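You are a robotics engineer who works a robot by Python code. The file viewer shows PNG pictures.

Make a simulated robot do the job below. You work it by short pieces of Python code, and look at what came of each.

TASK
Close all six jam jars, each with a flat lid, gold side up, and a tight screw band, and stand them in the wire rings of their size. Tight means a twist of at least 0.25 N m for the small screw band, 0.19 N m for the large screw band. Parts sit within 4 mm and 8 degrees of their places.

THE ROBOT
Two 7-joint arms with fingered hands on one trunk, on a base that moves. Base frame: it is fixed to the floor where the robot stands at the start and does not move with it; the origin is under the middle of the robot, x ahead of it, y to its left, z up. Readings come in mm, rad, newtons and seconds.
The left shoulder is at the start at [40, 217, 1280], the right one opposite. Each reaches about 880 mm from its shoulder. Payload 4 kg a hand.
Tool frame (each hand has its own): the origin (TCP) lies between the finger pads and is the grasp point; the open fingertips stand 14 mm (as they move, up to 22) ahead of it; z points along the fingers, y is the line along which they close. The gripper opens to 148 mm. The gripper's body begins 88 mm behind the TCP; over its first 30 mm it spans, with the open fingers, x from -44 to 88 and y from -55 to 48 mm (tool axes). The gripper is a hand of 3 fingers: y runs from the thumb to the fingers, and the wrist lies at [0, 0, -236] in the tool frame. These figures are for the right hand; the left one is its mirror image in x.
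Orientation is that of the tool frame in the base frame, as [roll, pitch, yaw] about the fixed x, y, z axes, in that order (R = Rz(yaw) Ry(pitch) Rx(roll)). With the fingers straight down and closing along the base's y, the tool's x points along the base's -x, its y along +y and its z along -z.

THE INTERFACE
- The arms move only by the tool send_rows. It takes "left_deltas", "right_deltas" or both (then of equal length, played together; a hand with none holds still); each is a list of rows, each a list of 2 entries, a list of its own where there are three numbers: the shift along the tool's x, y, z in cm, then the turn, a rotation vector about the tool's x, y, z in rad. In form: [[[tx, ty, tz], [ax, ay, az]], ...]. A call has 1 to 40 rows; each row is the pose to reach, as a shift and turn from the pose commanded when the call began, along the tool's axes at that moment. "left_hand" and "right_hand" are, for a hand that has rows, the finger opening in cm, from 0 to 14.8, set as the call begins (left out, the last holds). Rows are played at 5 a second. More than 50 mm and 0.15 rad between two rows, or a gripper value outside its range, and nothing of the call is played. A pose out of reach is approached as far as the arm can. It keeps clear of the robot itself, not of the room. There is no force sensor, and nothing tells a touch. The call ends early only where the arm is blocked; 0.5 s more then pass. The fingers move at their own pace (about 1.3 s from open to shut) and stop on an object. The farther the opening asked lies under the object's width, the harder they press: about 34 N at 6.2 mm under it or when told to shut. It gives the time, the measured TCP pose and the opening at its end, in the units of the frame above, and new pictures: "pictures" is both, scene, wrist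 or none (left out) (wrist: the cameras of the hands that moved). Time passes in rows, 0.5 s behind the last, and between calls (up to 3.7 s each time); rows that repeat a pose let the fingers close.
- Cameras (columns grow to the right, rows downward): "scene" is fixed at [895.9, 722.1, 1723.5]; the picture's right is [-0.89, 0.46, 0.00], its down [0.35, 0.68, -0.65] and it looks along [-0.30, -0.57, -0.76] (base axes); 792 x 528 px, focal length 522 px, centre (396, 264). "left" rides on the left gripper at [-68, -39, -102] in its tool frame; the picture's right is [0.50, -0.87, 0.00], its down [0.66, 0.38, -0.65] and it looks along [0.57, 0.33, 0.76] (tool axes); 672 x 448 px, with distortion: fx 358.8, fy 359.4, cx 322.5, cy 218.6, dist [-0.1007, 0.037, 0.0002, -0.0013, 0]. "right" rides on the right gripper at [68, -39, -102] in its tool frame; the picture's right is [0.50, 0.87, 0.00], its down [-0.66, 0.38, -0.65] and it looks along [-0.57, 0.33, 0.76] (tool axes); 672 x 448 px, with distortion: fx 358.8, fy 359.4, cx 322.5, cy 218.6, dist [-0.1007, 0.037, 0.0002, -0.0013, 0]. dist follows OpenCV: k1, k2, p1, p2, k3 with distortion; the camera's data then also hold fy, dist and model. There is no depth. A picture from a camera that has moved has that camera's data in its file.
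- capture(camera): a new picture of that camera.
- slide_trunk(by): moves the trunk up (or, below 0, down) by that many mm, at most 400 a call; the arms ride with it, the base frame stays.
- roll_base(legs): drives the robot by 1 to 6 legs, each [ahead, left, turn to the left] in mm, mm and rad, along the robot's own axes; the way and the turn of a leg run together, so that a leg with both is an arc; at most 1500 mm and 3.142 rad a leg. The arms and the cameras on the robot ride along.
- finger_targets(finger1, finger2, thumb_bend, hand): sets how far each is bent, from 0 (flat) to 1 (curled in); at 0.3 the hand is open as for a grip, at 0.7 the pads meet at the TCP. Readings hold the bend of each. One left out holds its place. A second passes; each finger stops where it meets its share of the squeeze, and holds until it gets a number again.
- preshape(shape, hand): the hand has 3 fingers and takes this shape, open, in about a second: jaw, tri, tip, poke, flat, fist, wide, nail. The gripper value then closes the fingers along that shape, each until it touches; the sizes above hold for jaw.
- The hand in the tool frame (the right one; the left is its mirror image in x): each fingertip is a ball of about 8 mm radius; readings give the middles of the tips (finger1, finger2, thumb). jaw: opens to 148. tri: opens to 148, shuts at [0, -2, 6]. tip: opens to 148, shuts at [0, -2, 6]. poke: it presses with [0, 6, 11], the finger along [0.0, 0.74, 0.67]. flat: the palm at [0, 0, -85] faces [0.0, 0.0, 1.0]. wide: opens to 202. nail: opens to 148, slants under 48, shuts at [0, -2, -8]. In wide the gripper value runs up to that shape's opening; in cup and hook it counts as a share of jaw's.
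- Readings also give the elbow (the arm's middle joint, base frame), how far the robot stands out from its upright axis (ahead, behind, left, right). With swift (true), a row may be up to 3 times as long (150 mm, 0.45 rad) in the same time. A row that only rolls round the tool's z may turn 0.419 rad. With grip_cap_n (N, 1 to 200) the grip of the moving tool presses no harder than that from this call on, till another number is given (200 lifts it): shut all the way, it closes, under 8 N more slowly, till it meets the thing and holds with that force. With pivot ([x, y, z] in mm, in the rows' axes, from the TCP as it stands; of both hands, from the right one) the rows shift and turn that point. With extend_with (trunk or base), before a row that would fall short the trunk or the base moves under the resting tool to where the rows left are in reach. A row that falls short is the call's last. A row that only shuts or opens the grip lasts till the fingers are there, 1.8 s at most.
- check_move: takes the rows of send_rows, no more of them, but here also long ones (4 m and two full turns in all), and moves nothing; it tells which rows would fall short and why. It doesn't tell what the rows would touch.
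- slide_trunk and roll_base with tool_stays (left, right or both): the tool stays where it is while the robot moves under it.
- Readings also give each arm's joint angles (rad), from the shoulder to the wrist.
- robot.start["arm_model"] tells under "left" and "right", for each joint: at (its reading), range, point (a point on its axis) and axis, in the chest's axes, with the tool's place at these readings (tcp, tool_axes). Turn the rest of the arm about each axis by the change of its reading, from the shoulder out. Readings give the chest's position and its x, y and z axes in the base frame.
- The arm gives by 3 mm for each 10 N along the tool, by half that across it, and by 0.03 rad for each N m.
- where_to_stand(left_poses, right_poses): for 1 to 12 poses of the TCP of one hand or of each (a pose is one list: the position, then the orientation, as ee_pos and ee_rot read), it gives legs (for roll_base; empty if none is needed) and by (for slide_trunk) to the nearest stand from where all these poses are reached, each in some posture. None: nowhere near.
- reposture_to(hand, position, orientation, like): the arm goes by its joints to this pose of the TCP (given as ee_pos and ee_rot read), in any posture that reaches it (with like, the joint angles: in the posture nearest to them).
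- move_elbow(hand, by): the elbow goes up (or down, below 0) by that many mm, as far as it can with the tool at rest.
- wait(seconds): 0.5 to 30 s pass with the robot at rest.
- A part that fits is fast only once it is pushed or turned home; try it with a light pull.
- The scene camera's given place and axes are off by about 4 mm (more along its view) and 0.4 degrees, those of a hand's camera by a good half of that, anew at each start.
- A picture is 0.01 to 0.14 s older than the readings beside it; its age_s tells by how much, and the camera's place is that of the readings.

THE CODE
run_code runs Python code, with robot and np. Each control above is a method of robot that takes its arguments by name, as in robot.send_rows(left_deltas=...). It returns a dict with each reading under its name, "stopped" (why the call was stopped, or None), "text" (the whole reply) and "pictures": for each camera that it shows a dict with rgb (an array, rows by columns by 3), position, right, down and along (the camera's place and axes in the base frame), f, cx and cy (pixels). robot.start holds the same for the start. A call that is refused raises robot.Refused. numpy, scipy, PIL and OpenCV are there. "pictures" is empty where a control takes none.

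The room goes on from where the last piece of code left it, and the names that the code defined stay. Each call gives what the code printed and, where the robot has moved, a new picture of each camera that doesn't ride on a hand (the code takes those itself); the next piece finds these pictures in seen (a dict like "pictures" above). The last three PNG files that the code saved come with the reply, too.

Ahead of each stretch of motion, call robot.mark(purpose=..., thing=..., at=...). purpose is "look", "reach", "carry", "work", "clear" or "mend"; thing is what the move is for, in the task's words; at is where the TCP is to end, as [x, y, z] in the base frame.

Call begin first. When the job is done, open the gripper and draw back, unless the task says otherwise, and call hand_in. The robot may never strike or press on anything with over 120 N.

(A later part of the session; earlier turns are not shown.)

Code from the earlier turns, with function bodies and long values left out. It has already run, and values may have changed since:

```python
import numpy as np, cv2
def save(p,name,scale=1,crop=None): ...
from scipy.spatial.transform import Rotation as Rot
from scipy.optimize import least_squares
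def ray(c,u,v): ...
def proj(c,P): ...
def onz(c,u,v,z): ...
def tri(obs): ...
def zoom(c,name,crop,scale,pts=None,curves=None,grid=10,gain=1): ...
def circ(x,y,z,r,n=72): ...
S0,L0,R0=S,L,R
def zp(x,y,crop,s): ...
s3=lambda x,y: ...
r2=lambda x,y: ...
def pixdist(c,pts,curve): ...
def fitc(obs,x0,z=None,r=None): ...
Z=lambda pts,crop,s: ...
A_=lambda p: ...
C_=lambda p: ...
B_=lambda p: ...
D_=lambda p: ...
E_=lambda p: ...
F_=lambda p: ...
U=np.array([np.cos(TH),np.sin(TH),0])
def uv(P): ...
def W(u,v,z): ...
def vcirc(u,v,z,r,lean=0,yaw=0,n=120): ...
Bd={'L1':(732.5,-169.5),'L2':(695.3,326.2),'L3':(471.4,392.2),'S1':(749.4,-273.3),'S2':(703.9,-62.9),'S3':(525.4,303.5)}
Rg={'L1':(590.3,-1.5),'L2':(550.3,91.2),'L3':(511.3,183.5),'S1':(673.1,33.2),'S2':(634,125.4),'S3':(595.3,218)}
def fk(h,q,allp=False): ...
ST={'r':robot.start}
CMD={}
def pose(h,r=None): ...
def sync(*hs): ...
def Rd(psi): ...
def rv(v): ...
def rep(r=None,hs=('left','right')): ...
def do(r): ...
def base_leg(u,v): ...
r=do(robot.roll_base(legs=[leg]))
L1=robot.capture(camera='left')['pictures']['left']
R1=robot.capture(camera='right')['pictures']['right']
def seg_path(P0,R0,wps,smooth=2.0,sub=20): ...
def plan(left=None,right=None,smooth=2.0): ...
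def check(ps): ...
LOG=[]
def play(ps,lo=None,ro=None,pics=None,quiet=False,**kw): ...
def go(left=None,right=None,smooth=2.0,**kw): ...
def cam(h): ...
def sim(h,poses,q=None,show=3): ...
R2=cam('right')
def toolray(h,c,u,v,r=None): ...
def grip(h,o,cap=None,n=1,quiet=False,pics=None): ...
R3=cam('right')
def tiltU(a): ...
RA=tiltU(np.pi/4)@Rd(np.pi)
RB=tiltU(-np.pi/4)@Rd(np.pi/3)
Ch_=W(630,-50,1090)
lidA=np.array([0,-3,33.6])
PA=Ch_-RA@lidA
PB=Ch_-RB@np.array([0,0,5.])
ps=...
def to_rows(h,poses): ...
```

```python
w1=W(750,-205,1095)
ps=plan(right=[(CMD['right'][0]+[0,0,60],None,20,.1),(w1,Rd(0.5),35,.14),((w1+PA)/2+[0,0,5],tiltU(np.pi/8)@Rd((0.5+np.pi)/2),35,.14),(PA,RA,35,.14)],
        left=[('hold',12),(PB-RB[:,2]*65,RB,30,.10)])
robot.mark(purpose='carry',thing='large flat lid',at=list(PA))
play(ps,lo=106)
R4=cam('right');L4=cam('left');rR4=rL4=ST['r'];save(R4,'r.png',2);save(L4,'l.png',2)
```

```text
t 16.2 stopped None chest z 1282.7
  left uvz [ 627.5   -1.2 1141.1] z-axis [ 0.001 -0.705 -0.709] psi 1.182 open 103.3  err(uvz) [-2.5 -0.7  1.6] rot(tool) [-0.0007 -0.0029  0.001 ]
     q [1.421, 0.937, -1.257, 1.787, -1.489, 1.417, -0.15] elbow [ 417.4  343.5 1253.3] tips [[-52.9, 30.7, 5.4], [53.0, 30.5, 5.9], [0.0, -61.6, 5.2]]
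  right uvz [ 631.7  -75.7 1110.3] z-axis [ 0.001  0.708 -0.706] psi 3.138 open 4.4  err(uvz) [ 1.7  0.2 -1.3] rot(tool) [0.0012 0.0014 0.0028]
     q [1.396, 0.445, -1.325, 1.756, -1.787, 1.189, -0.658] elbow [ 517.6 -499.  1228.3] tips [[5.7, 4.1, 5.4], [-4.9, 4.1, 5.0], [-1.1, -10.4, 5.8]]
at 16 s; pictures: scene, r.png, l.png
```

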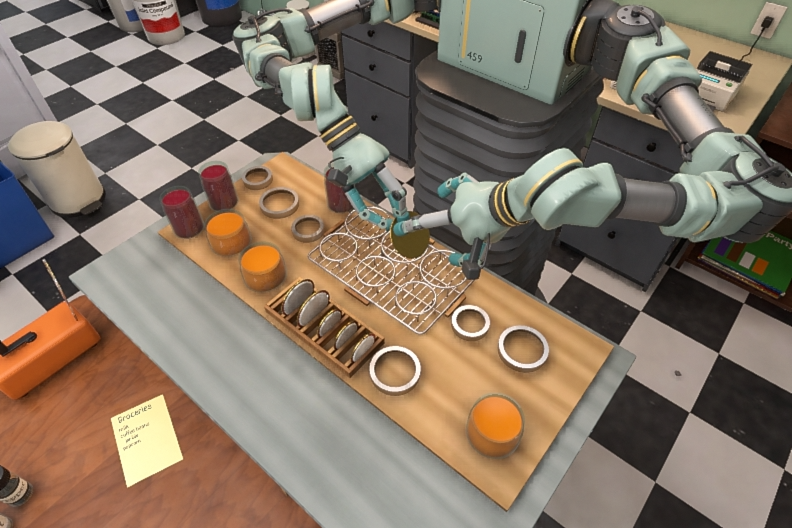

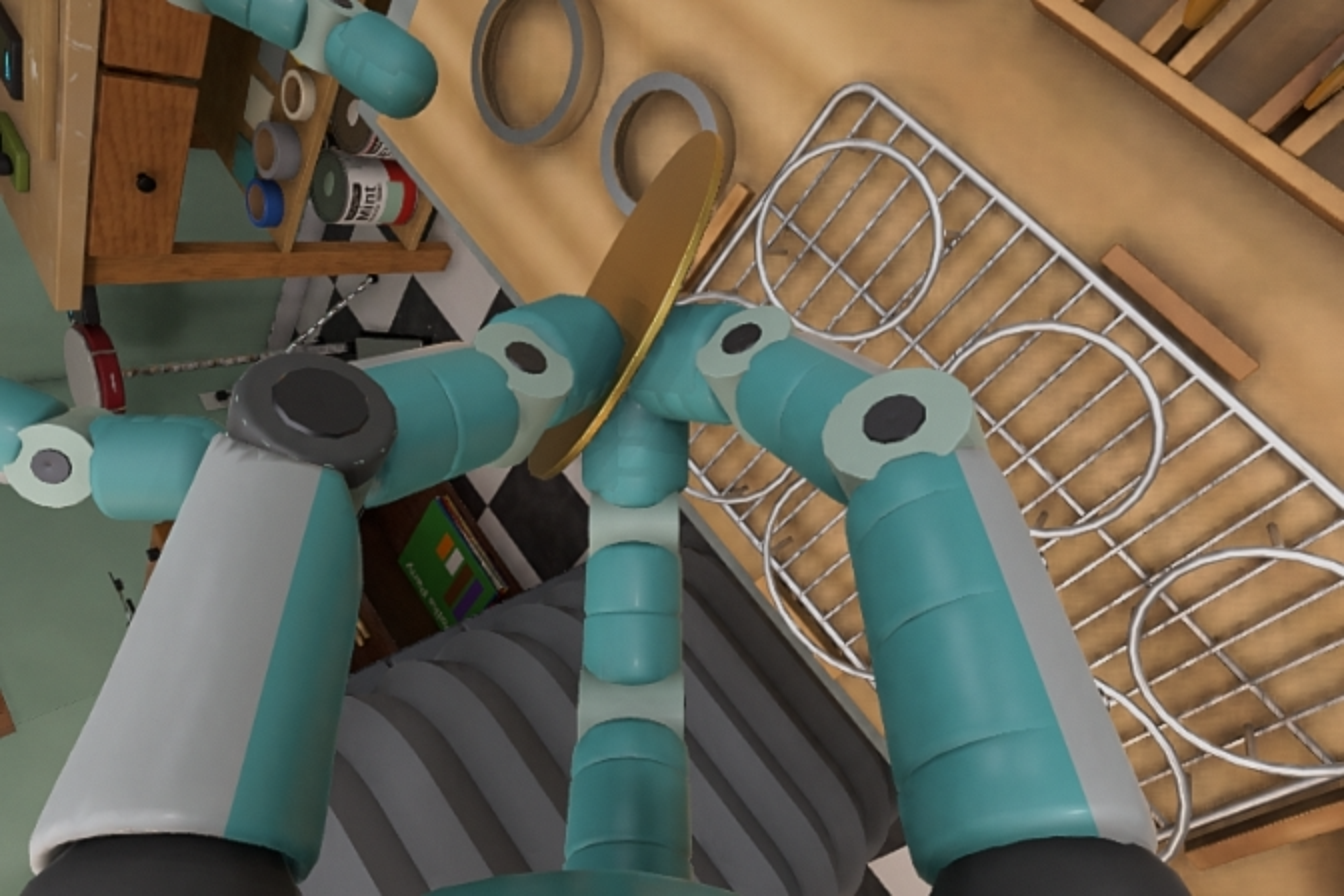

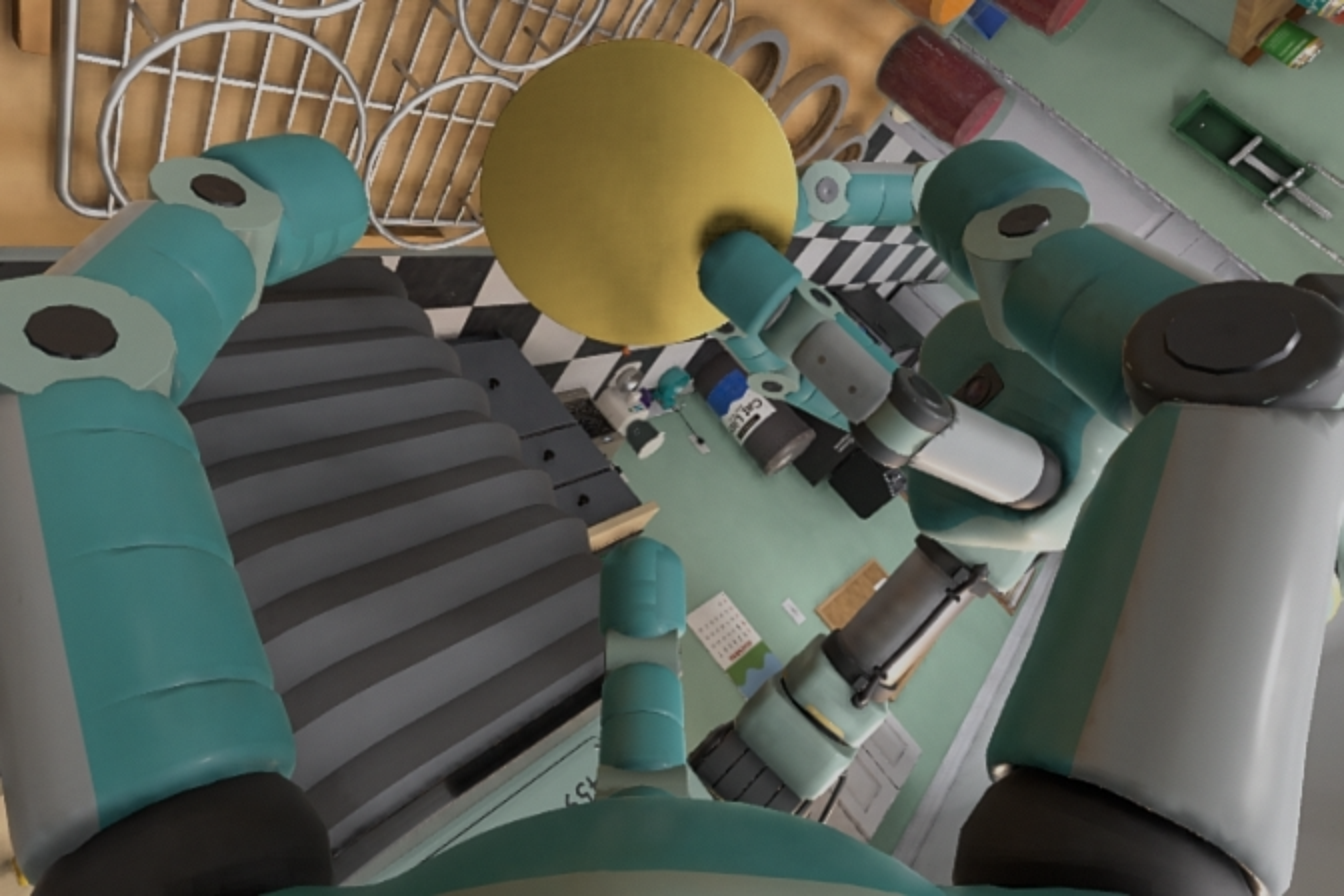

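```python
from scipy.ndimage import map_coordinates, gaussian_filter
def finger_chain(tip):
    tip=np.array(tip,float); r=np.hypot(*tip[:2]); e=np.r_[tip[:2]/r,0]
    dj=np.interp(r,[8,24,48,82],[24,36.4,54,79.6]); mj=np.interp(r,[8,24,48,82],[50,55.5,62,67.6]); mz=np.interp(r,[8,24,82],[-41,-43,-49.6])
    return [e*38+[0,0,-85],e*mj+[0,0,mz],e*dj+[0,0,-18.5],tip]
def hand_mask(c,r,hands):
    H,Wd=c['rgb'].shape[:2]; m=np.zeros((H,Wd),np.uint8)
    for h in hands:
        P,Rm=pose(h,r)
        for tip in r[h+'_fingertips']:
            ch=finger_chain(tip)
            for a,b,rad in zip(ch[:-1],ch[1:],(13,11.5,10)):
                for t in np.linspace(0,1,10):
                    X=P+Rm@(a+(b-a)*t); d=(X-c['position'])@c['along']
                    if d<20: continue
                    rr=np.linalg.norm(X-c['position'])/d
                    if rr>2.2: continue
                    p=proj(c,X)[0]; cv2.circle(m,(int(p[0]),int(p[1])),int(c['f']*rad/d*rr**.5)+1,1,-1)
    return m
def edges(c,curve,kind='step',search=4,mask=None,sig=0.7,sel=None,thr=3):
    im=c.setdefault('_f',gaussian_filter(c['rgb'].astype(float),(sig,sig,0)))
    dep=(curve-c['position'])@c['along']
    Q=proj(c,curve); T=np.roll(Q,-1,0)-np.roll(Q,1,0); T/=np.linalg.norm(T,axis=1)[:,None]+1e-9; N=np.c_[T[:,1],-T[:,0]]
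    if ((Q-Q.mean(0))*N).sum()<0:N=-N
    s=np.arange(-search-2,search+2.01,.25); out=[]; H,Wd=im.shape[:2]
    for i,(q,n,t) in enumerate(zip(Q,N,T)):
        if sel is not None and not sel[i]: continue
        if dep[i]<20 or np.linalg.norm(curve[i]-c['position'])/dep[i]>1.7: continue
        if not(search+3<q[0]<Wd-search-4 and search+3<q[1]<H-search-4):continue
        if mask is not None and mask[int(q[1]),int(q[0])]:continue
        pr=np.mean([[map_coordinates(im[...,k],[q[1]+s*n[1]+o*t[1],q[0]+s*n[0]+o*t[0]],order=1) for k in range(3)] for o in(-1,0,1)],0)
        if kind=='step': g=np.linalg.norm(pr[:,4:]-pr[:,:-4],axis=0); ss=s[2:-2]
        elif kind=='ridge': b=pr[2]; g=b[8:-8]-(b[:-16]+b[16:])/2; ss=s[8:-8]
        ok=np.abs(ss)<=search; g=g[ok];ss=ss[ok]; j=g.argmax()
        if j in(0,len(g)-1) or g[j]<thr:continue
        den=g[j-1]-2*g[j]+g[j+1]; off=ss[j]+(.125*(g[j-1]-g[j+1])/den if den<0 else 0)
        out.append((i,q+off*n,n))
    if not out: return np.zeros(0,int),np.zeros((0,2)),np.zeros((0,2))
    return np.array([o[0] for o in out]),np.array([o[1] for o in out]),np.array([o[2] for o in out])
CAL={'left':np.zeros(6),'right':np.zeros(6),'scene':np.zeros(6)}
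def corr(c,e):
    A=np.array([c['right'],c['down'],c['along']],float).T; u_,_,vt=np.linalg.svd(A);A=u_@vt
    d=dict(c); d['position']=np.array(c['position'])+A@e[:3]; B=A@rv(e[3:]/1000); d['right'],d['down'],d['along']=B.T; return d
def prep(c,h,r,both=False):
    c['_f']=gaussian_filter(c['rgb'].astype(float),(.7,.7,0)); c['h']=h; c['r']=r
    c['mask']=hand_mask(c,r,('left','right') if (both or h=='scene') else (h,)); return c
rs=[x for x in LOG]
print([x['time'] for x in LOG])
rb={**robot.start}
VIEWS={'S0':prep(S0,'scene',robot.start),'R0':prep(R0,'right',robot.start),'L0':prep(L0,'left',robot.start),'R1':prep(R1,'right',r),'L1':prep(L1,'left',r),
 'R2':prep(R2,'right',LOG[0]),'R4':prep(R4,'right',LOG[3],True),'L4':prep(L4,'left',LOG[3],True)}
print(r['time'])
OBJ={}
for k,p in Rg.items(): OBJ['r'+k]=np.array(p,float)
for k,p in Bd.items(): OBJ['b'+k]=np.array(p,float)
G={'zr':936.,'zb':922.5,'rL':47.6,'rS':37.1,'bL':44.,'bS':35.,'iL':36.,'iS':27.}
def feats(O,g):
    F={}
    for k,p in O.items():
        if k[0]=='r':F[k]=(circ(*p,g['zr'],g[k[:2]],90),'ridge')
        else: F[k]=(circ(*p,g['zb'],g[k[:2]],90),'step'); F[k+'i']=(circ(*p,g['zb'],g['i'+k[1]],90),'step')
    return F
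for n,v in (('a','R1'),('b','R4'),('c','L4')):
    c=VIEWS[v]; d=dict(c); d['rgb']=c['rgb']*(1-.4*c['mask'][...,None])
    zoom(d,n+'.png',(0,0,672,448),2,curves=[f[0] for f in feats(OBJ,G).values()],grid=0,gain=1.2)
```

```text
[6.2, 7.5, 9.2, 16.2]
2.5
at 16 s; pictures: a.png, b.png, c.png
```

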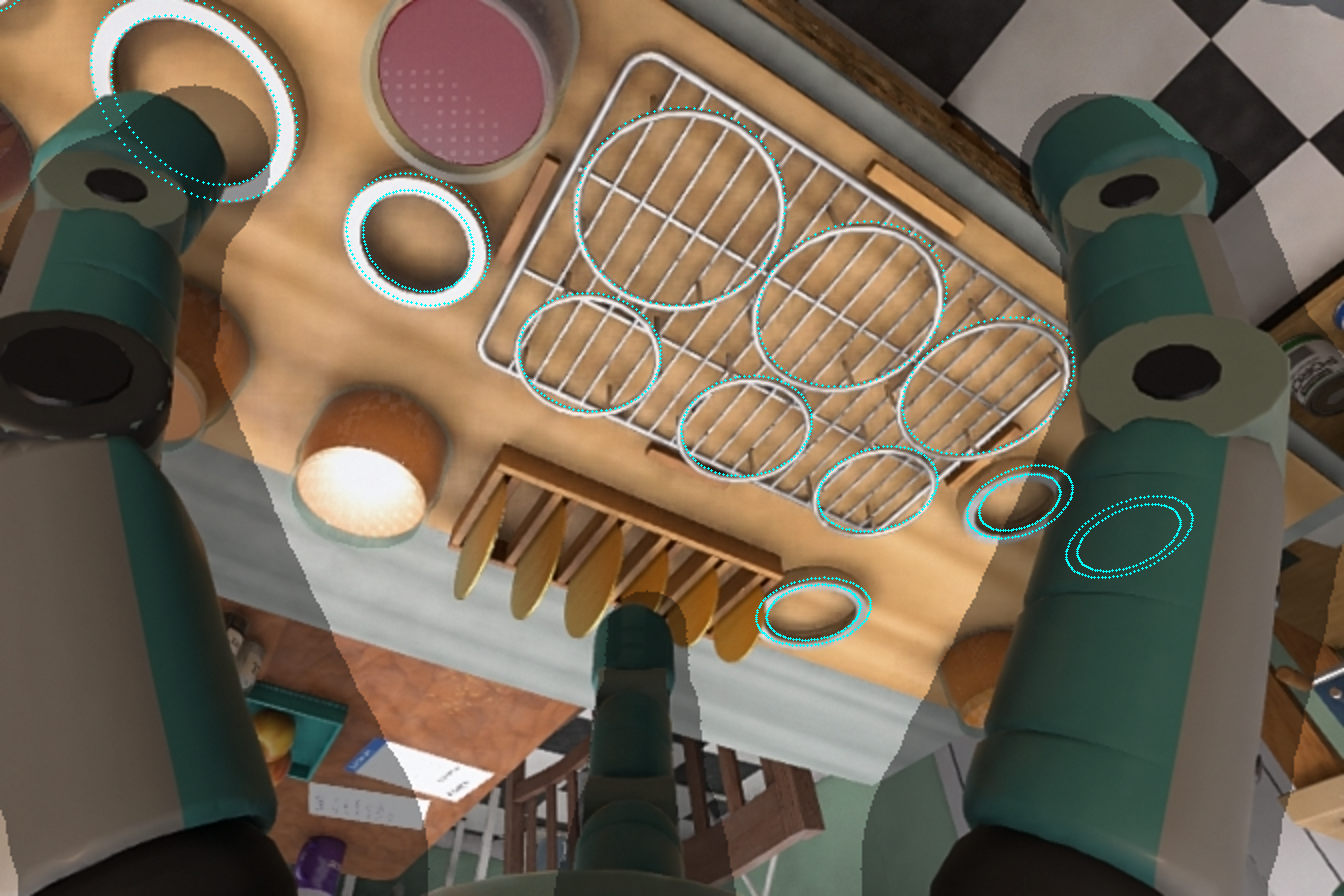

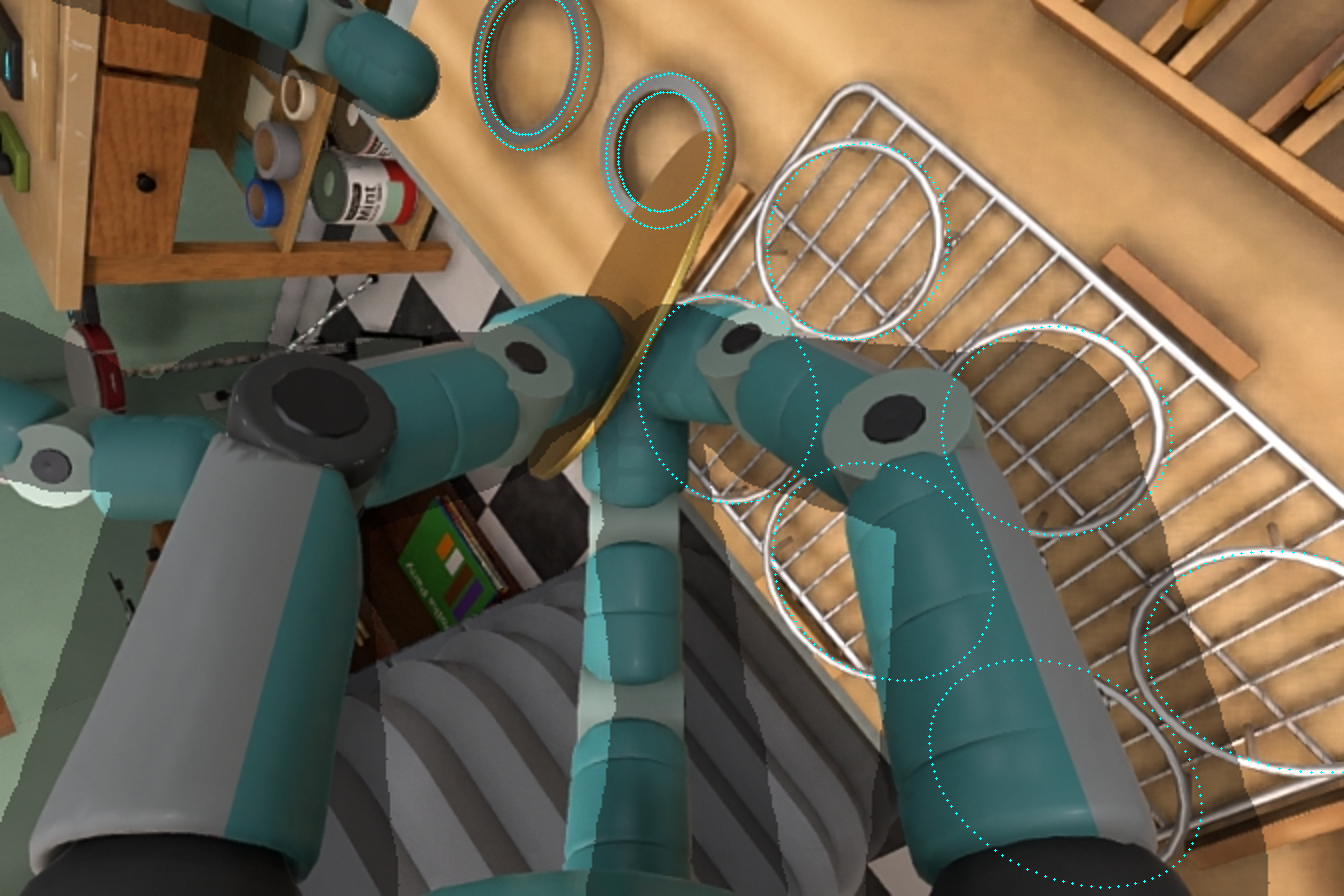

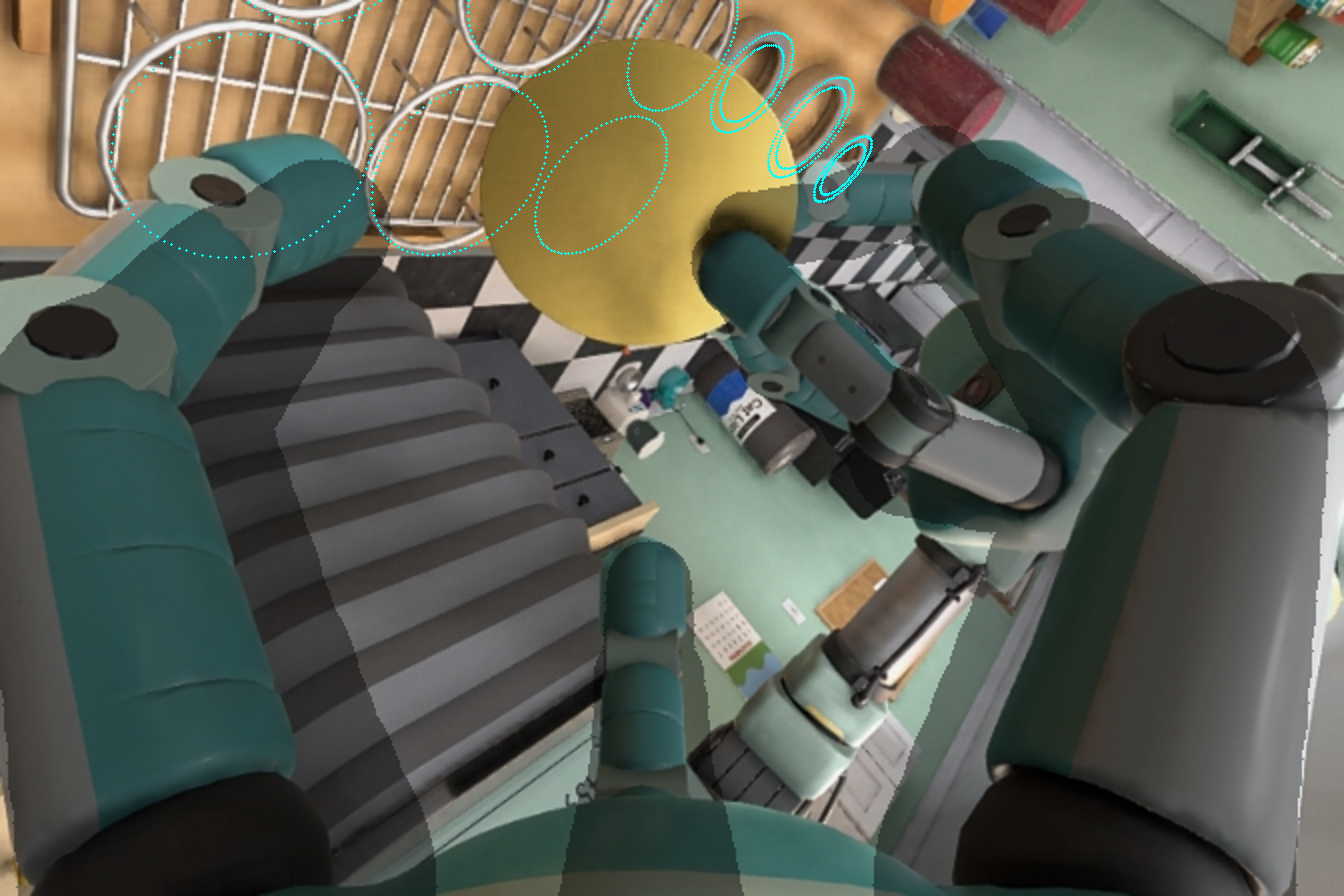

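```python
def goldmask(c):
    im=c['_f']; hsv=cv2.cvtColor(im.astype(np.uint8),cv2.COLOR_RGB2HSV)
    return hsv
def tealmask(c):
    im=c['_f']; m=((im[...,1]-im[...,0])>14).astype(np.uint8); return cv2.dilate(m,np.ones((5,5),np.uint8))
for k,c in VIEWS.items(): c['mask']=np.maximum(c['mask'],tealmask(c)) if c['h']!='scene' else c['mask']
def addpoly(c,pts): cv2.fillPoly(c['mask'],[np.array(pts,np.int32)],1)
cv2.circle(VIEWS['L4']['mask'],(320,96),83,1,-1); addpoly(VIEWS['L4'],[(395,75),(470,75),(470,120),(395,120)])
addpoly(VIEWS['R4'],[(345,60),(368,62),(360,125),(330,185),(275,243),(258,235),(292,135)])
addpoly(VIEWS['R0'],[(190,255),(205,205),(262,205),(255,275),(245,300),(195,295)])
PV={k:np.zeros(6) for k in VIEWS}
CAPS={'right':[((116,185),(1128,190)),((66,368),(1176,372))],'left':[((1151,163),(140,158)),((1193,332),(88,331))]}  # thumb, finger1 (open hand), 2x pixels
FG=np.array([79.6,-19.1,9.,67.6,-49.6,9.,9.])
def nomcam(h):
    acc=[]
    for k,c in VIEWS.items():
        if c['h']==h:
            P,Rm=pose(h,c['r']); acc.append(np.r_[Rm.T@(c['position']-P),Rm.T@c['right'],Rm.T@c['down'],Rm.T@c['along']])
    a=np.mean(acc,0); d={k:c_ for k,c_ in [v for v in VIEWS.values() if v['h']==h][0].items() if k in('f','fy','cx','cy','dist')}
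    d.update(position=a[:3],right=a[3:6],down=a[6:9],along=a[9:]); return d,np.std(acc,0)
for h in('left','right'): print(nomcam(h))
```

```text
({'f': 358.8, 'cx': 322.5, 'cy': 218.6, 'fy': 359.4, 'dist': array([-0.1007,  0.037 ,  0.0002, -0.0013,  0.    ]), 'position': array([ -68.7281991 ,  -39.05344309, -101.42168323]), 'right': array([ 4.99787508e-01, -8.66181522e-01,  9.96308641e-05]), 'down': array([ 0.65470599,  0.37770822, -0.65481283]), 'along': array([0.56710949, 0.3272789 , 0.75583475])}, array([1.45011814e-01, 5.28731250e-01, 7.42619817e-01, 1.50192379e-03,
       8.70875968e-04, 2.95407782e-04, 7.51725810e-04, 1.19329053e-03,
       9.61817975e-05, 4.14466206e-04, 8.73159858e-04, 7.79825072e-05]))
({'f': 358.8, 'cx': 322.5, 'cy': 218.6, 'fy': 359.4, 'dist': array([-0.1007,  0.037 ,  0.0002, -0.0013,  0.    ]), 'position': array([  68.09566668,  -38.64143891, -102.39519709]), 'right': array([4.99660238e-01, 8.66205030e-01, 8.89483523e-05]), 'down': array([-0.65522894,  0.37809365, -0.65397099]), 'along': array([-0.56649443,  0.32668681,  0.75657666])}, array([4.40416454e-01, 4.98038441e-01, 5.96641955e-01, 8.48582013e-04,
       4.85428413e-04, 1.03738964e-03, 8.76346139e-04, 1.28985520e-03,
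       1.12905922e-03, 6.98046703e-04, 1.14079829e-03, 9.71441320e-04]))
at 16 s; pictures: none, as the robot has not moved
```

```python
def nomtool(h):
    s=1 if h=='right' else -1; a=np.array([-s*.5667,.3272,.7562]); rt=np.array([.5,s*.866025,0]); 
    return dict(f=358.8,fy=359.4,cx=322.5,cy=218.6,dist=np.array([-0.1007,0.037,0.0002,-0.0013,0.]),position=np.array([s*68.2,-39.1,-102.]),right=rt,down=np.cross(a,rt),along=a)
def cc(c): return corr(c,CAL[c['h']]) if 'h' in c else c
def cappts(h,fg):
    s=1 if h=='right' else -1; out=[]
    for r_,z_,w in ((fg[0],fg[1],fg[2]),(fg[3],fg[4],fg[5])):
        out.append([s*w if r_>75 else s*fg[6],-r_,z_]); out.append([s*(r_*.866025+w*.5),r_*.5-w*.866025,z_])
    return np.array(out)
def bundle(search,views=None,verbose=True):
    global FG
    views=views or list(VIEWS); F=feats(OBJ,G); obs=[]
    for k in views:
        c=VIEWS[k]; cv_=corr(c,CAL[c['h']]+PV[k])
        for n,(cur,kind) in F.items():
            if n[:3] in c.get('gone',()):continue
            sr=min(search,2) if c['h']=='scene' else search
            if kind=='step':
                sp=np.median(np.linalg.norm(proj(cv_,F[n[:3]][0])-proj(cv_,F[n[:3]+'i'][0]),axis=1)); sr=min(sr,max(1.5,sp*.5))
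            i,p,nn=edges(cv_,cur,kind,sr,c['mask'],thr=6)
            if len(i)>8: obs.append((k,n,i,p,nn))
    ok=list(OBJ);gk=list(G);hk=list(CAL)
    def unpack(x):
        O={k:x[2*i:2*i+2] for i,k in enumerate(ok)};a=2*len(ok)
        g={k:x[a+i] for i,k in enumerate(gk)};a+=len(gk)
        C={k:x[a+6*i:a+6*i+6] for i,k in enumerate(hk)};a+=18
        Pv={k:x[a+6*i:a+6*i+6] for i,k in enumerate(views)};a+=6*len(views)
        return O,g,C,Pv,x[a:]
    x0=np.r_[np.concatenate([OBJ[k] for k in ok]),[G[k] for k in gk],np.concatenate([CAL[k] for k in hk]),np.concatenate([PV[k] for k in views]),FG]
    def f(x,split=False):
        O,g,C,Pv,fg=unpack(x);F=feats(O,g);cs={k:corr(VIEWS[k],C[VIEWS[k]['h']]+Pv[k]) for k in views}
        res=[((proj(cs[k],F[n][0][i])-p)*nn).sum(1) for k,n,i,p,nn in obs]
        if split:return res
        e=np.concatenate(res)/.4; e=np.sign(e)*np.sqrt(np.log1p(e*e))*.5
        pri=[C[h]/([2.2]*3+[4]*3) for h in('left','right')]+[C['scene']/[4,4,8,7,7,7]]+[Pv[k]/([.4]*3+[1.3]*3)*(30 if VIEWS[k]['h']=='scene' else 1) for k in views]
        caps=[(proj(corr(nomtool(h),C[h]),cappts(h,fg))-np.array([r2(*p) for pp in CAPS[h] for p in pp])).ravel()/1. for h in('left','right')]
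        return np.r_[e,np.concatenate(pri),np.concatenate(caps),(fg-[79.6,-19.1,9,67.6,-49.6,9,9])/4]
    s=least_squares(f,x0,x_scale=1.0,max_nfev=25,method='lm' if False else 'trf',diff_step=None)
    O,g,C,Pv,fg=unpack(s.x);OBJ.update(O);G.update(g);CAL.update(C);PV.update(Pv);FG=fg
    res=f(s.x,True)
    if verbose:
        for k in views:
            e=[r_ for r_,o in zip(res,obs) if o[0]==k]
            if e: e=np.concatenate(e);print(k,len(e),np.median(np.abs(e)).round(2),np.round(PV[k],1))
        cov=np.linalg.pinv(s.jac.T@s.jac);sd=unpack(np.sqrt(np.diag(cov)))
        for h in hk:print(h,np.round(CAL[h],1),'+-',np.round(sd[2][h],1))
        print({k:round(v,1) for k,v in G.items()},np.round(FG,1),np.round(s.fun[-23:-7],1))
bundle(8,verbose=False);bundle(5,verbose=False);bundle(3,verbose=False);bundle(2)
print({k:uv(v) for k,v in OBJ.items()})
for n,v in (('b','R4'),('c','L4')):
    c=VIEWS[v]; zoom(corr(c,CAL[c['h']]+PV[v]),n+'.png',(0,0,672,448),2,curves=[f[0] for f in feats(OBJ,G).values()],grid=0,gain=1.2)
```

```text
S0 1505 0.13 [ 0.  0.  0.  0. -0.  0.]
R0 801 0.12 [-0.2 -0.   0.1 -1.2 -0.3  0.7]
L0 101 0.12 [-0.1  0.2  0.  -1.  -0.3 -0.7]
R1 1038 0.12 [ 0.4 -0.   0.   0.7  1.3 -1.1]
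L1 104 0.13 [-0.  -0.1  0.   0.1  0.   0.1]
R2 91 0.22 [-0.1 -0.3  0.1  0.9 -1.1 -0.4]
R4 438 0.17 [-0.1  0.3 -0.  -0.4 -0.1  0.1]
L4 337 0.15 [ 0.4 -0.1 -0.2  0.5  1.2  0.5]
left [ 0.2  2.   0.9 -2.3  2.4 -2.9] +- [0.2 0.4 0.5 1.5 1.4 1.3]
right [ 2.2 -1.5  1.1 -0.9  2.  -2.9] +- [0.2 0.4 0.5 1.  1.1 1. ]
scene [ 2.1  3.7  4.1  2.9 -0.4  3.7] +- [1.5 1.9 1.4 1.8 1.4 1.1]
{'zr': np.float64(936.6), 'zb': np.float64(923.2), 'rL': np.float64(46.7), 'rS': np.float64(36.8), 'bL': np.float64(43.4), 'bS': np.float64(34.5), 'iL': np.float64(35.6), 'iS': np.float64(26.5)} [ 77.  -18.3  10.9  66.7 -46.4   9.    9.2] [-1.6 -0.5 -0.9 -0.4  0.9  0.6  0.8  0.2  0.8  0.9  1.6  0.1 -0.9 -0.7
 -1.  -0. ]
{'rL1': array([ 542. , -229.9]), 'rL2': array([ 542.5, -129.9]), 'rL3': array([543. , -29.9]), 'rS1': array([ 632.1, -230.3]), 'rS2': array([ 632.6, -130.3]), 'rS3': array([633.1, -30.3]), 'bL1': array([ 606.7, -439.1]), 'bL2': array([766.6,  30.2]), 'bL3': array([589.4, 177.5]), 'bS1': array([ 581.6, -543.1]), 'bS2': array([ 622.7, -331. ]), 'bS3': array([603.3,  75.1])}
at 16 s; pictures: b.png, c.png
```

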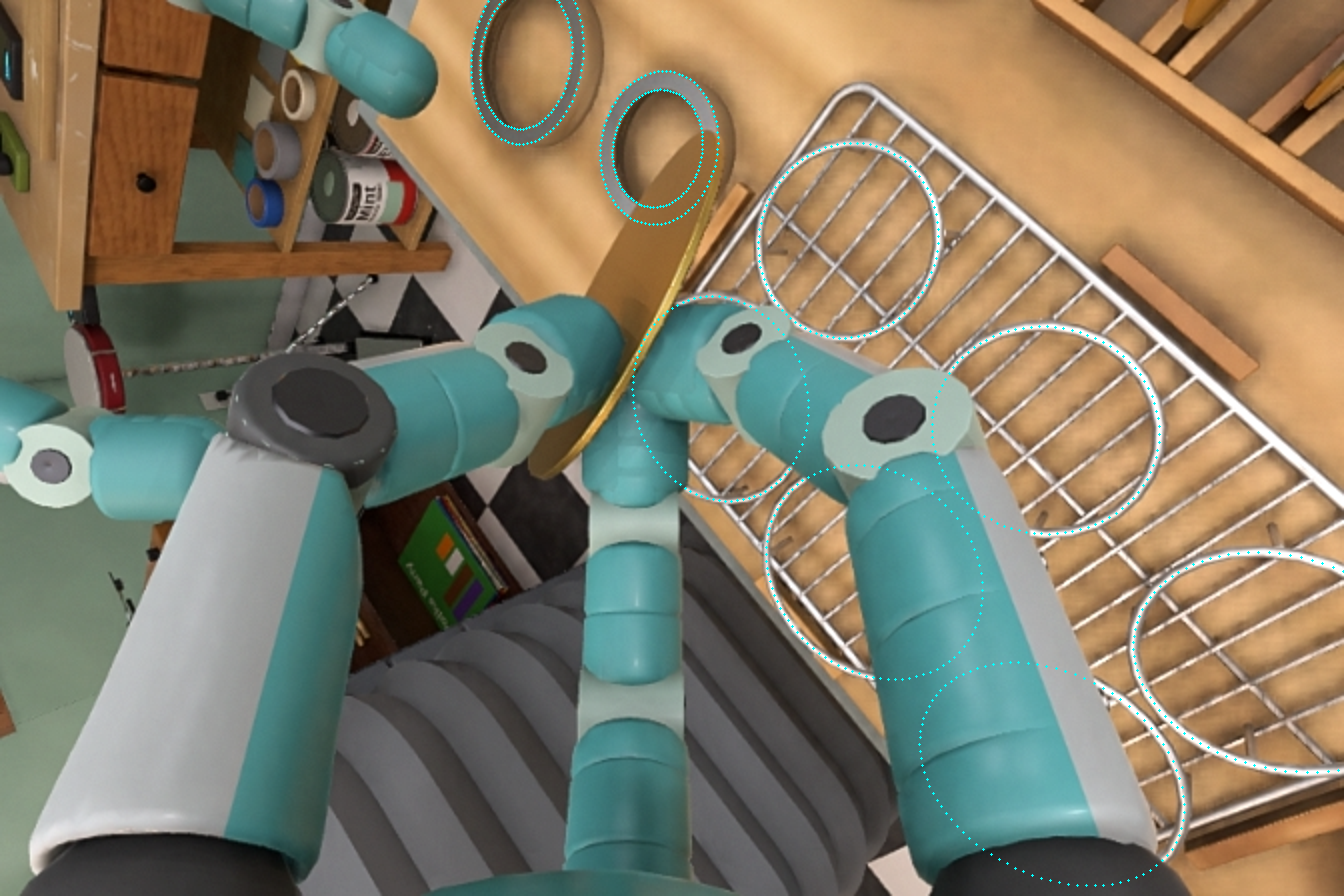

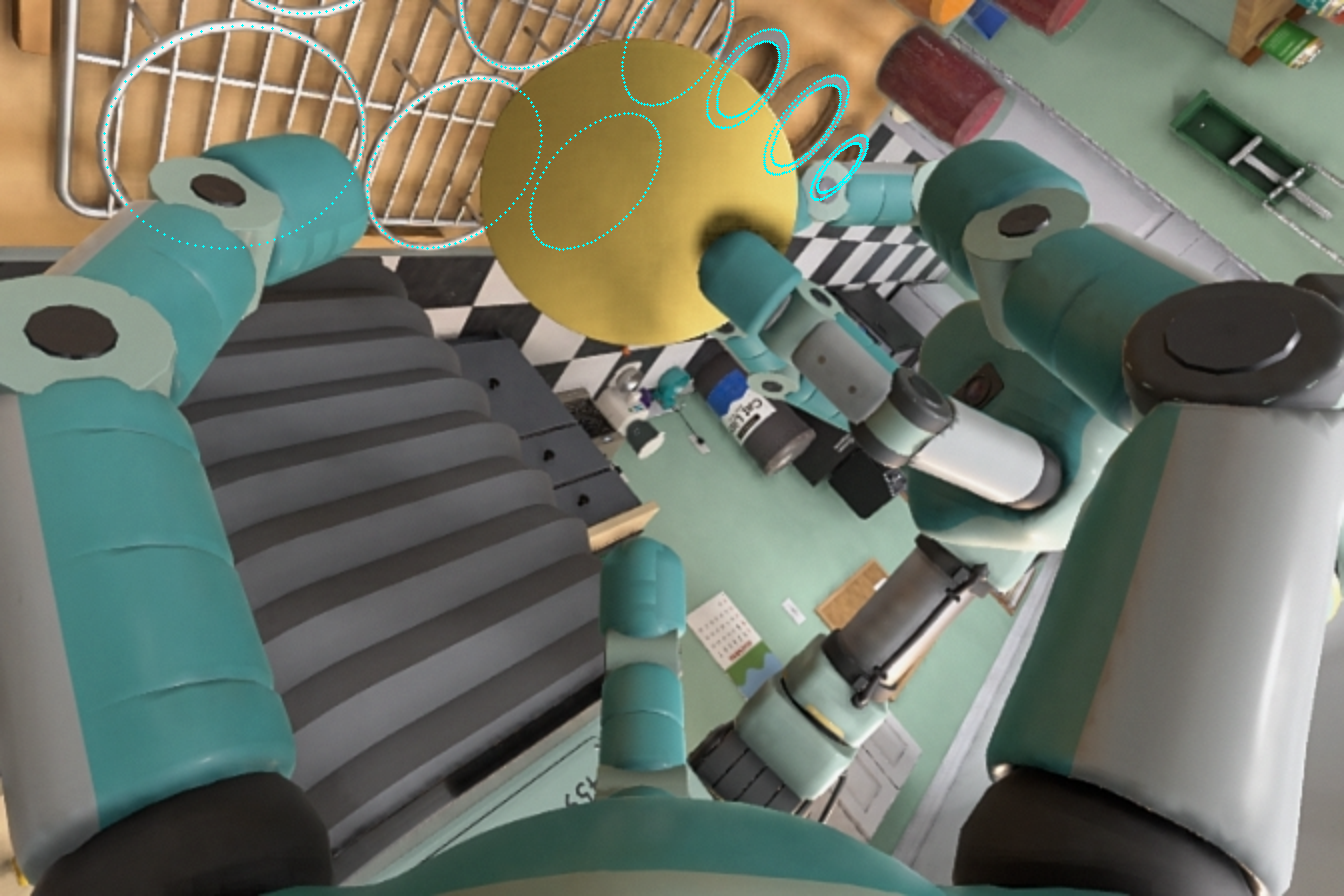

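```python
def circ3(C,n,r,N=120):
    n=np.array(n,float);n/=np.linalg.norm(n); e1=U-(U@n)*n;e1/=np.linalg.norm(e1);e2=np.cross(n,e1);a=np.linspace(0,2*np.pi,N,endpoint=False)
    return np.array(C)+r*np.outer(np.cos(a),e1)+r*np.outer(np.sin(a),e2)
def silh(c,C,n,r,t,N=120):
    n=np.array(n,float)/np.linalg.norm(n)
    a=circ3(C+n*t/2,n,r,N);b=circ3(C-n*t/2,n,r,N); rad=(a-(C+n*t/2))/r
    tocam=c['position']-(a+b)/2; side=(rad*tocam).sum(1)>0; front=(c['position']-C)@n>0
    return np.where((side==front)[:,None],b,a)
def fit_disc(cams,C,n,r,t=2.0,searches=(9,5,3,2),rsig=0.05,nsig=0.1,csig=10,thr=4):
    n0=np.array(n,float)/np.linalg.norm(n); e1=U-(U@n0)*n0;e1/=np.linalg.norm(e1);e2=np.cross(n0,e1); x=np.r_[C,0,0,r];xi=x.copy()
    nn_=lambda x:n0+x[3]*e1+x[4]*e2
    for sr in searches:
        obs=[(c,)+edges(c,silh(c,x[:3],nn_(x),x[5],t),'step',sr,c['mask'],thr=thr) for c in cams]
        def f(x):
            e=np.concatenate([((proj(c,silh(c,x[:3],nn_(x),x[5],t)[i])-p)*nn).sum(1) for c,i,p,nn in obs if len(i)])/(.15*sr)
            return np.r_[np.sign(e)*np.sqrt(np.log1p(e*e))*.5,(x[5]-r)/rsig,x[3:5]/nsig,(x[:3]-xi[:3])/csig]
        x=least_squares(f,x).x
    st=[(len(i),round(float(np.median(np.abs(((proj(c,silh(c,x[:3],nn_(x),x[5],t)[i])-p)*nn).sum(1)))),2)) for c,i,p,nn in obs if len(i)]
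    n=nn_(x);return x[:3],n/np.linalg.norm(n),x[5],st
def view(h,both=False,c=None,r=None):
    c=prep(dict(c if c is not None else cam(h)),h,r or ST['r'],both)
    if h!='scene': c['mask']=tealmask(c) if both=='teal' else np.maximum(c['mask'],tealmask(c))
    d=cc(c); d['raw']=c; return d
vr=view('right','teal',R4); vl=view('left','teal',L4)
P,Rm=pose('right'); 
C,n,rr,st=fit_disc([vl,vr],P+Rm@np.array([0,-3.5,33.6]),-Rm[:,1],39.8,rsig=2)
print(uv(C),n,rr,st,'in A',Rm.T@(C-P),Rm.T@n)
zoom(vl,'a.png',(220,0,440,200),5,curves=[silh(vl,C,n,rr,2)]);zoom(vr,'b.png',(220,50,440,250),5,curves=[silh(vr,C,n,rr,2)])
```

```text
[ 628.   -49.9 1087.7] [-0.28452259  0.68144737  0.67429695] 40.23143089532556 [(98, 0.23), (76, 0.57)] in A [-3.75872757 -2.25175699 34.19941533] [ 0.00189269 -0.99891376  0.04655884]
at 16 s; pictures: a.png, b.png
```

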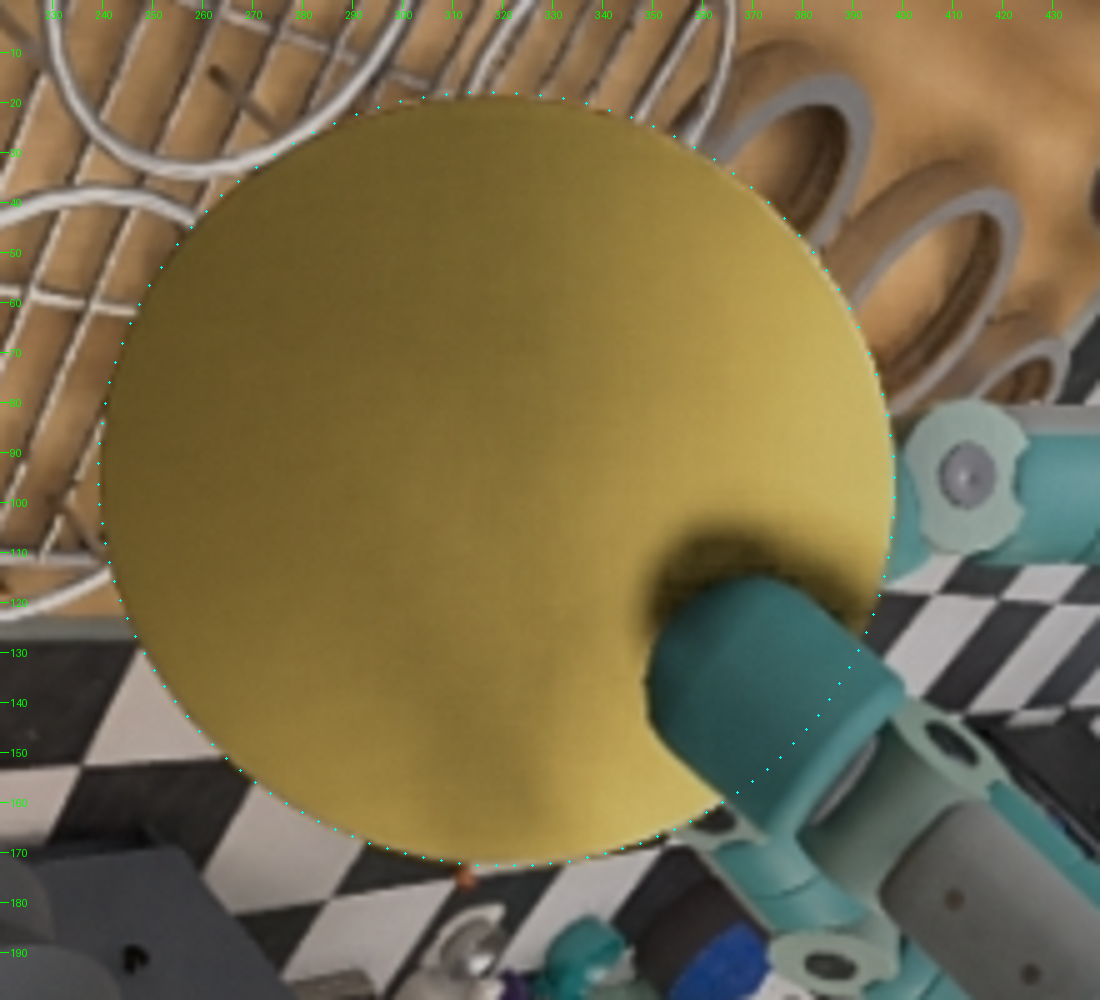

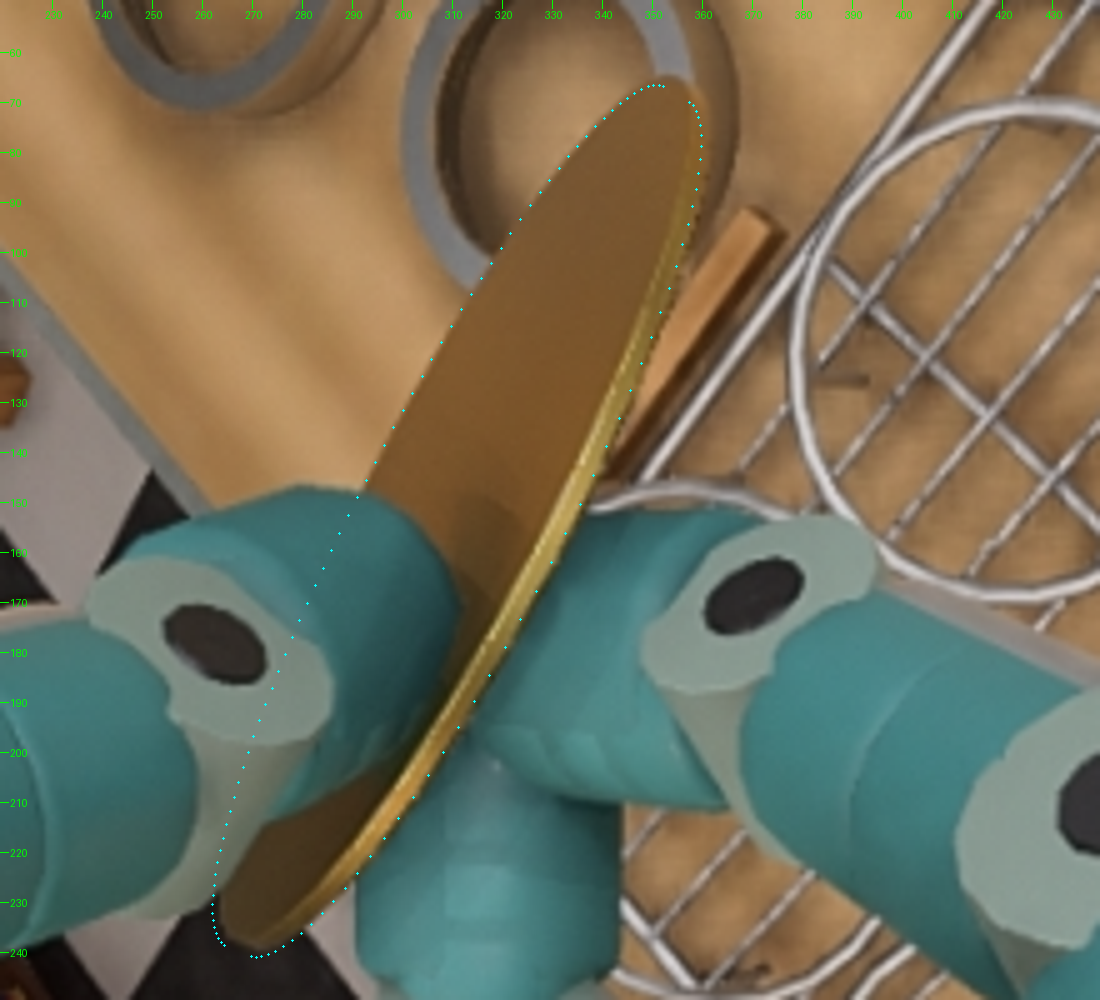

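```python
C,n,rr,st=fit_disc([vl,vr],C+Rm@np.array([1.0,0,0]),n,39.8,t=1.8,rsig=2,searches=(5,4,3,2,2))
print(uv(C),n,rr,st,'in A',Rm.T@(C-P),Rm.T@n)
zoom(vr,'b.png',(220,50,440,250),5,curves=[silh(vr,C,n,rr,1.8)])
def align(R0,zdir):
    z0=R0[:,2];ax=np.cross(z0,zdir);s=np.linalg.norm(ax)
    return R0 if s<1e-9 else rv(ax/s*np.arctan2(s,z0@zdir))@R0
sync('left','right')
RB2=align(RB,-n); PB2=C-RB2@np.array([0,0,5.5])
ps=plan(left=[(PB2-RB2[:,2]*25,RB2,20,.1),(PB2,RB2,12,.1),('hold',1)]); check(ps)
```

```text
[ 628.   -49.9 1087.8] [-0.28439308  0.67963584  0.67617727] 40.27528255514516 [(96, 0.21), (72, 0.48)] in A [-3.7806986  -2.25305796 34.16590795] [ 0.00130638 -0.99903006  0.0440139 ]
8 rows; every row is in reach
left fingertips at the last pose, as now bent (base frame): [[581.0, 237.0, 1041.0], [557.0, 160.0, 1109.0], [655.0, 201.0, 1109.0]]
at 16 s; pictures: scene, b.png
```

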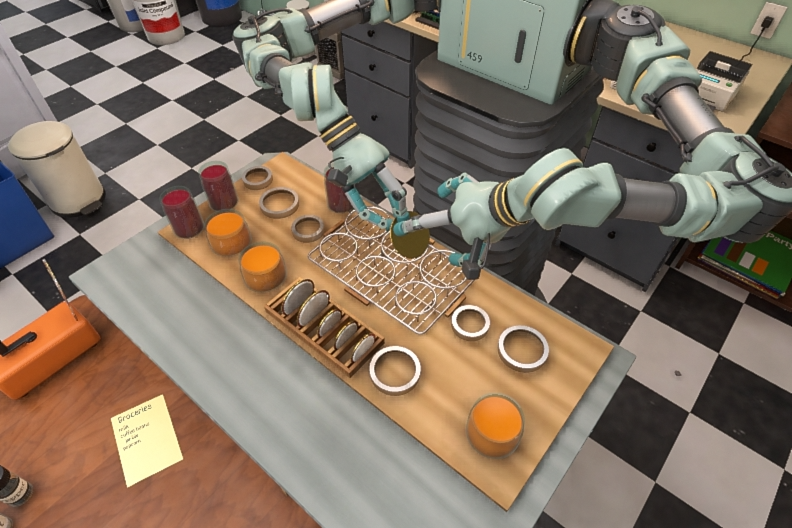

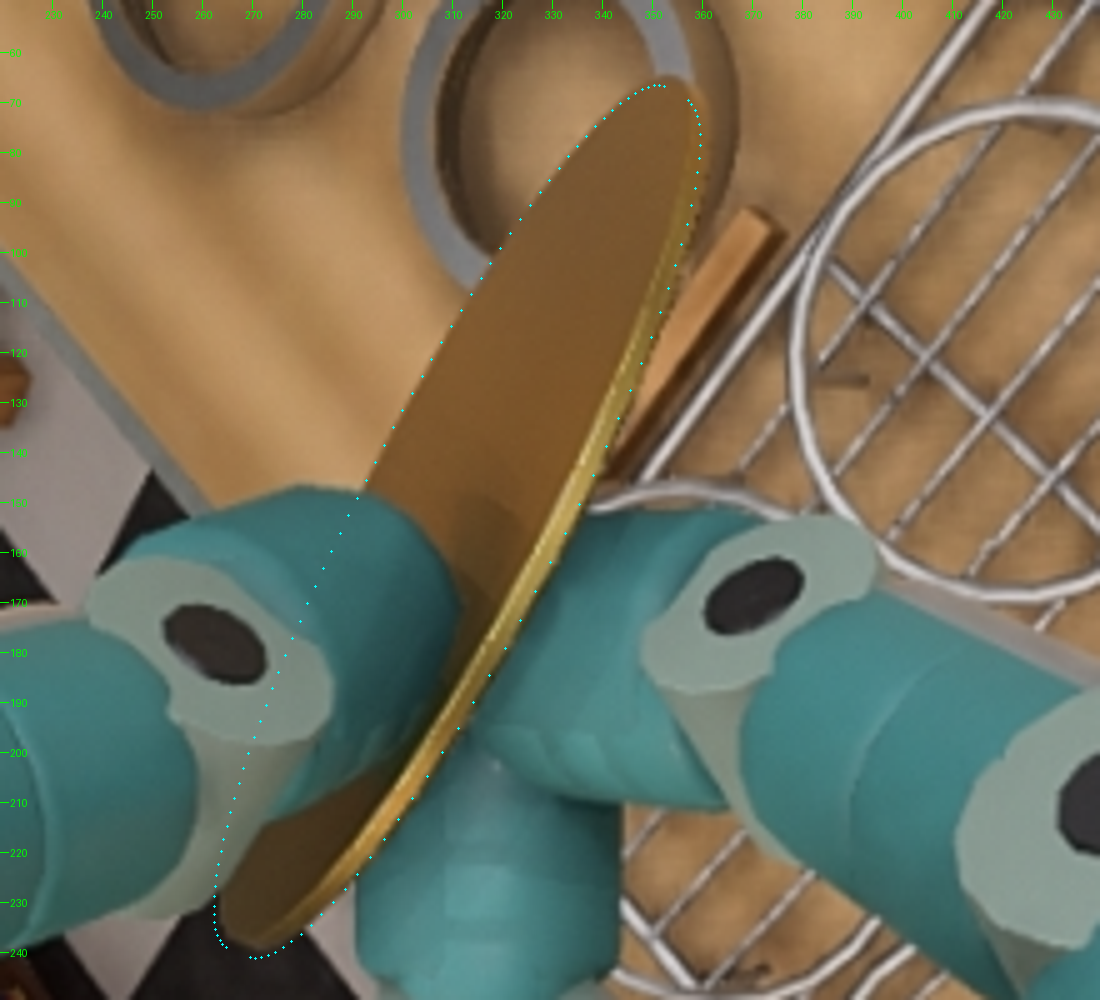

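```python
robot.mark(purpose='reach',thing='large flat lid',at=list(PB2))
play(ps)
P,Rm=pose('left'); print('lid in B',Rm.T@(C-P),Rm.T@n)
L5=cam('left');save(L5,'l.png',2)
```

```text
t 18.0 stopped None chest z 1282.7
  left uvz [ 629.2  -44.7 1089.8] z-axis [-0.008 -0.734 -0.679] psi 1.193 open 103.3  err(uvz) [ 1.1  1.1 -1.7] rot(tool) [-0.0053 -0.0013 -0.0008]
     q [1.299, 0.862, -1.267, 1.81, -1.525, 1.257, -0.075] elbow [ 431.1  327.7 1223.1] tips [[-52.9, 30.7, 5.4], [53.0, 30.5, 5.9], [0.0, -61.6, 5.2]]
lid in B [ 2.31049071 -0.06244996  5.19897412] [-0.00134889  0.00526854 -0.99998521]
at 18 s; pictures: scene, l.png
```

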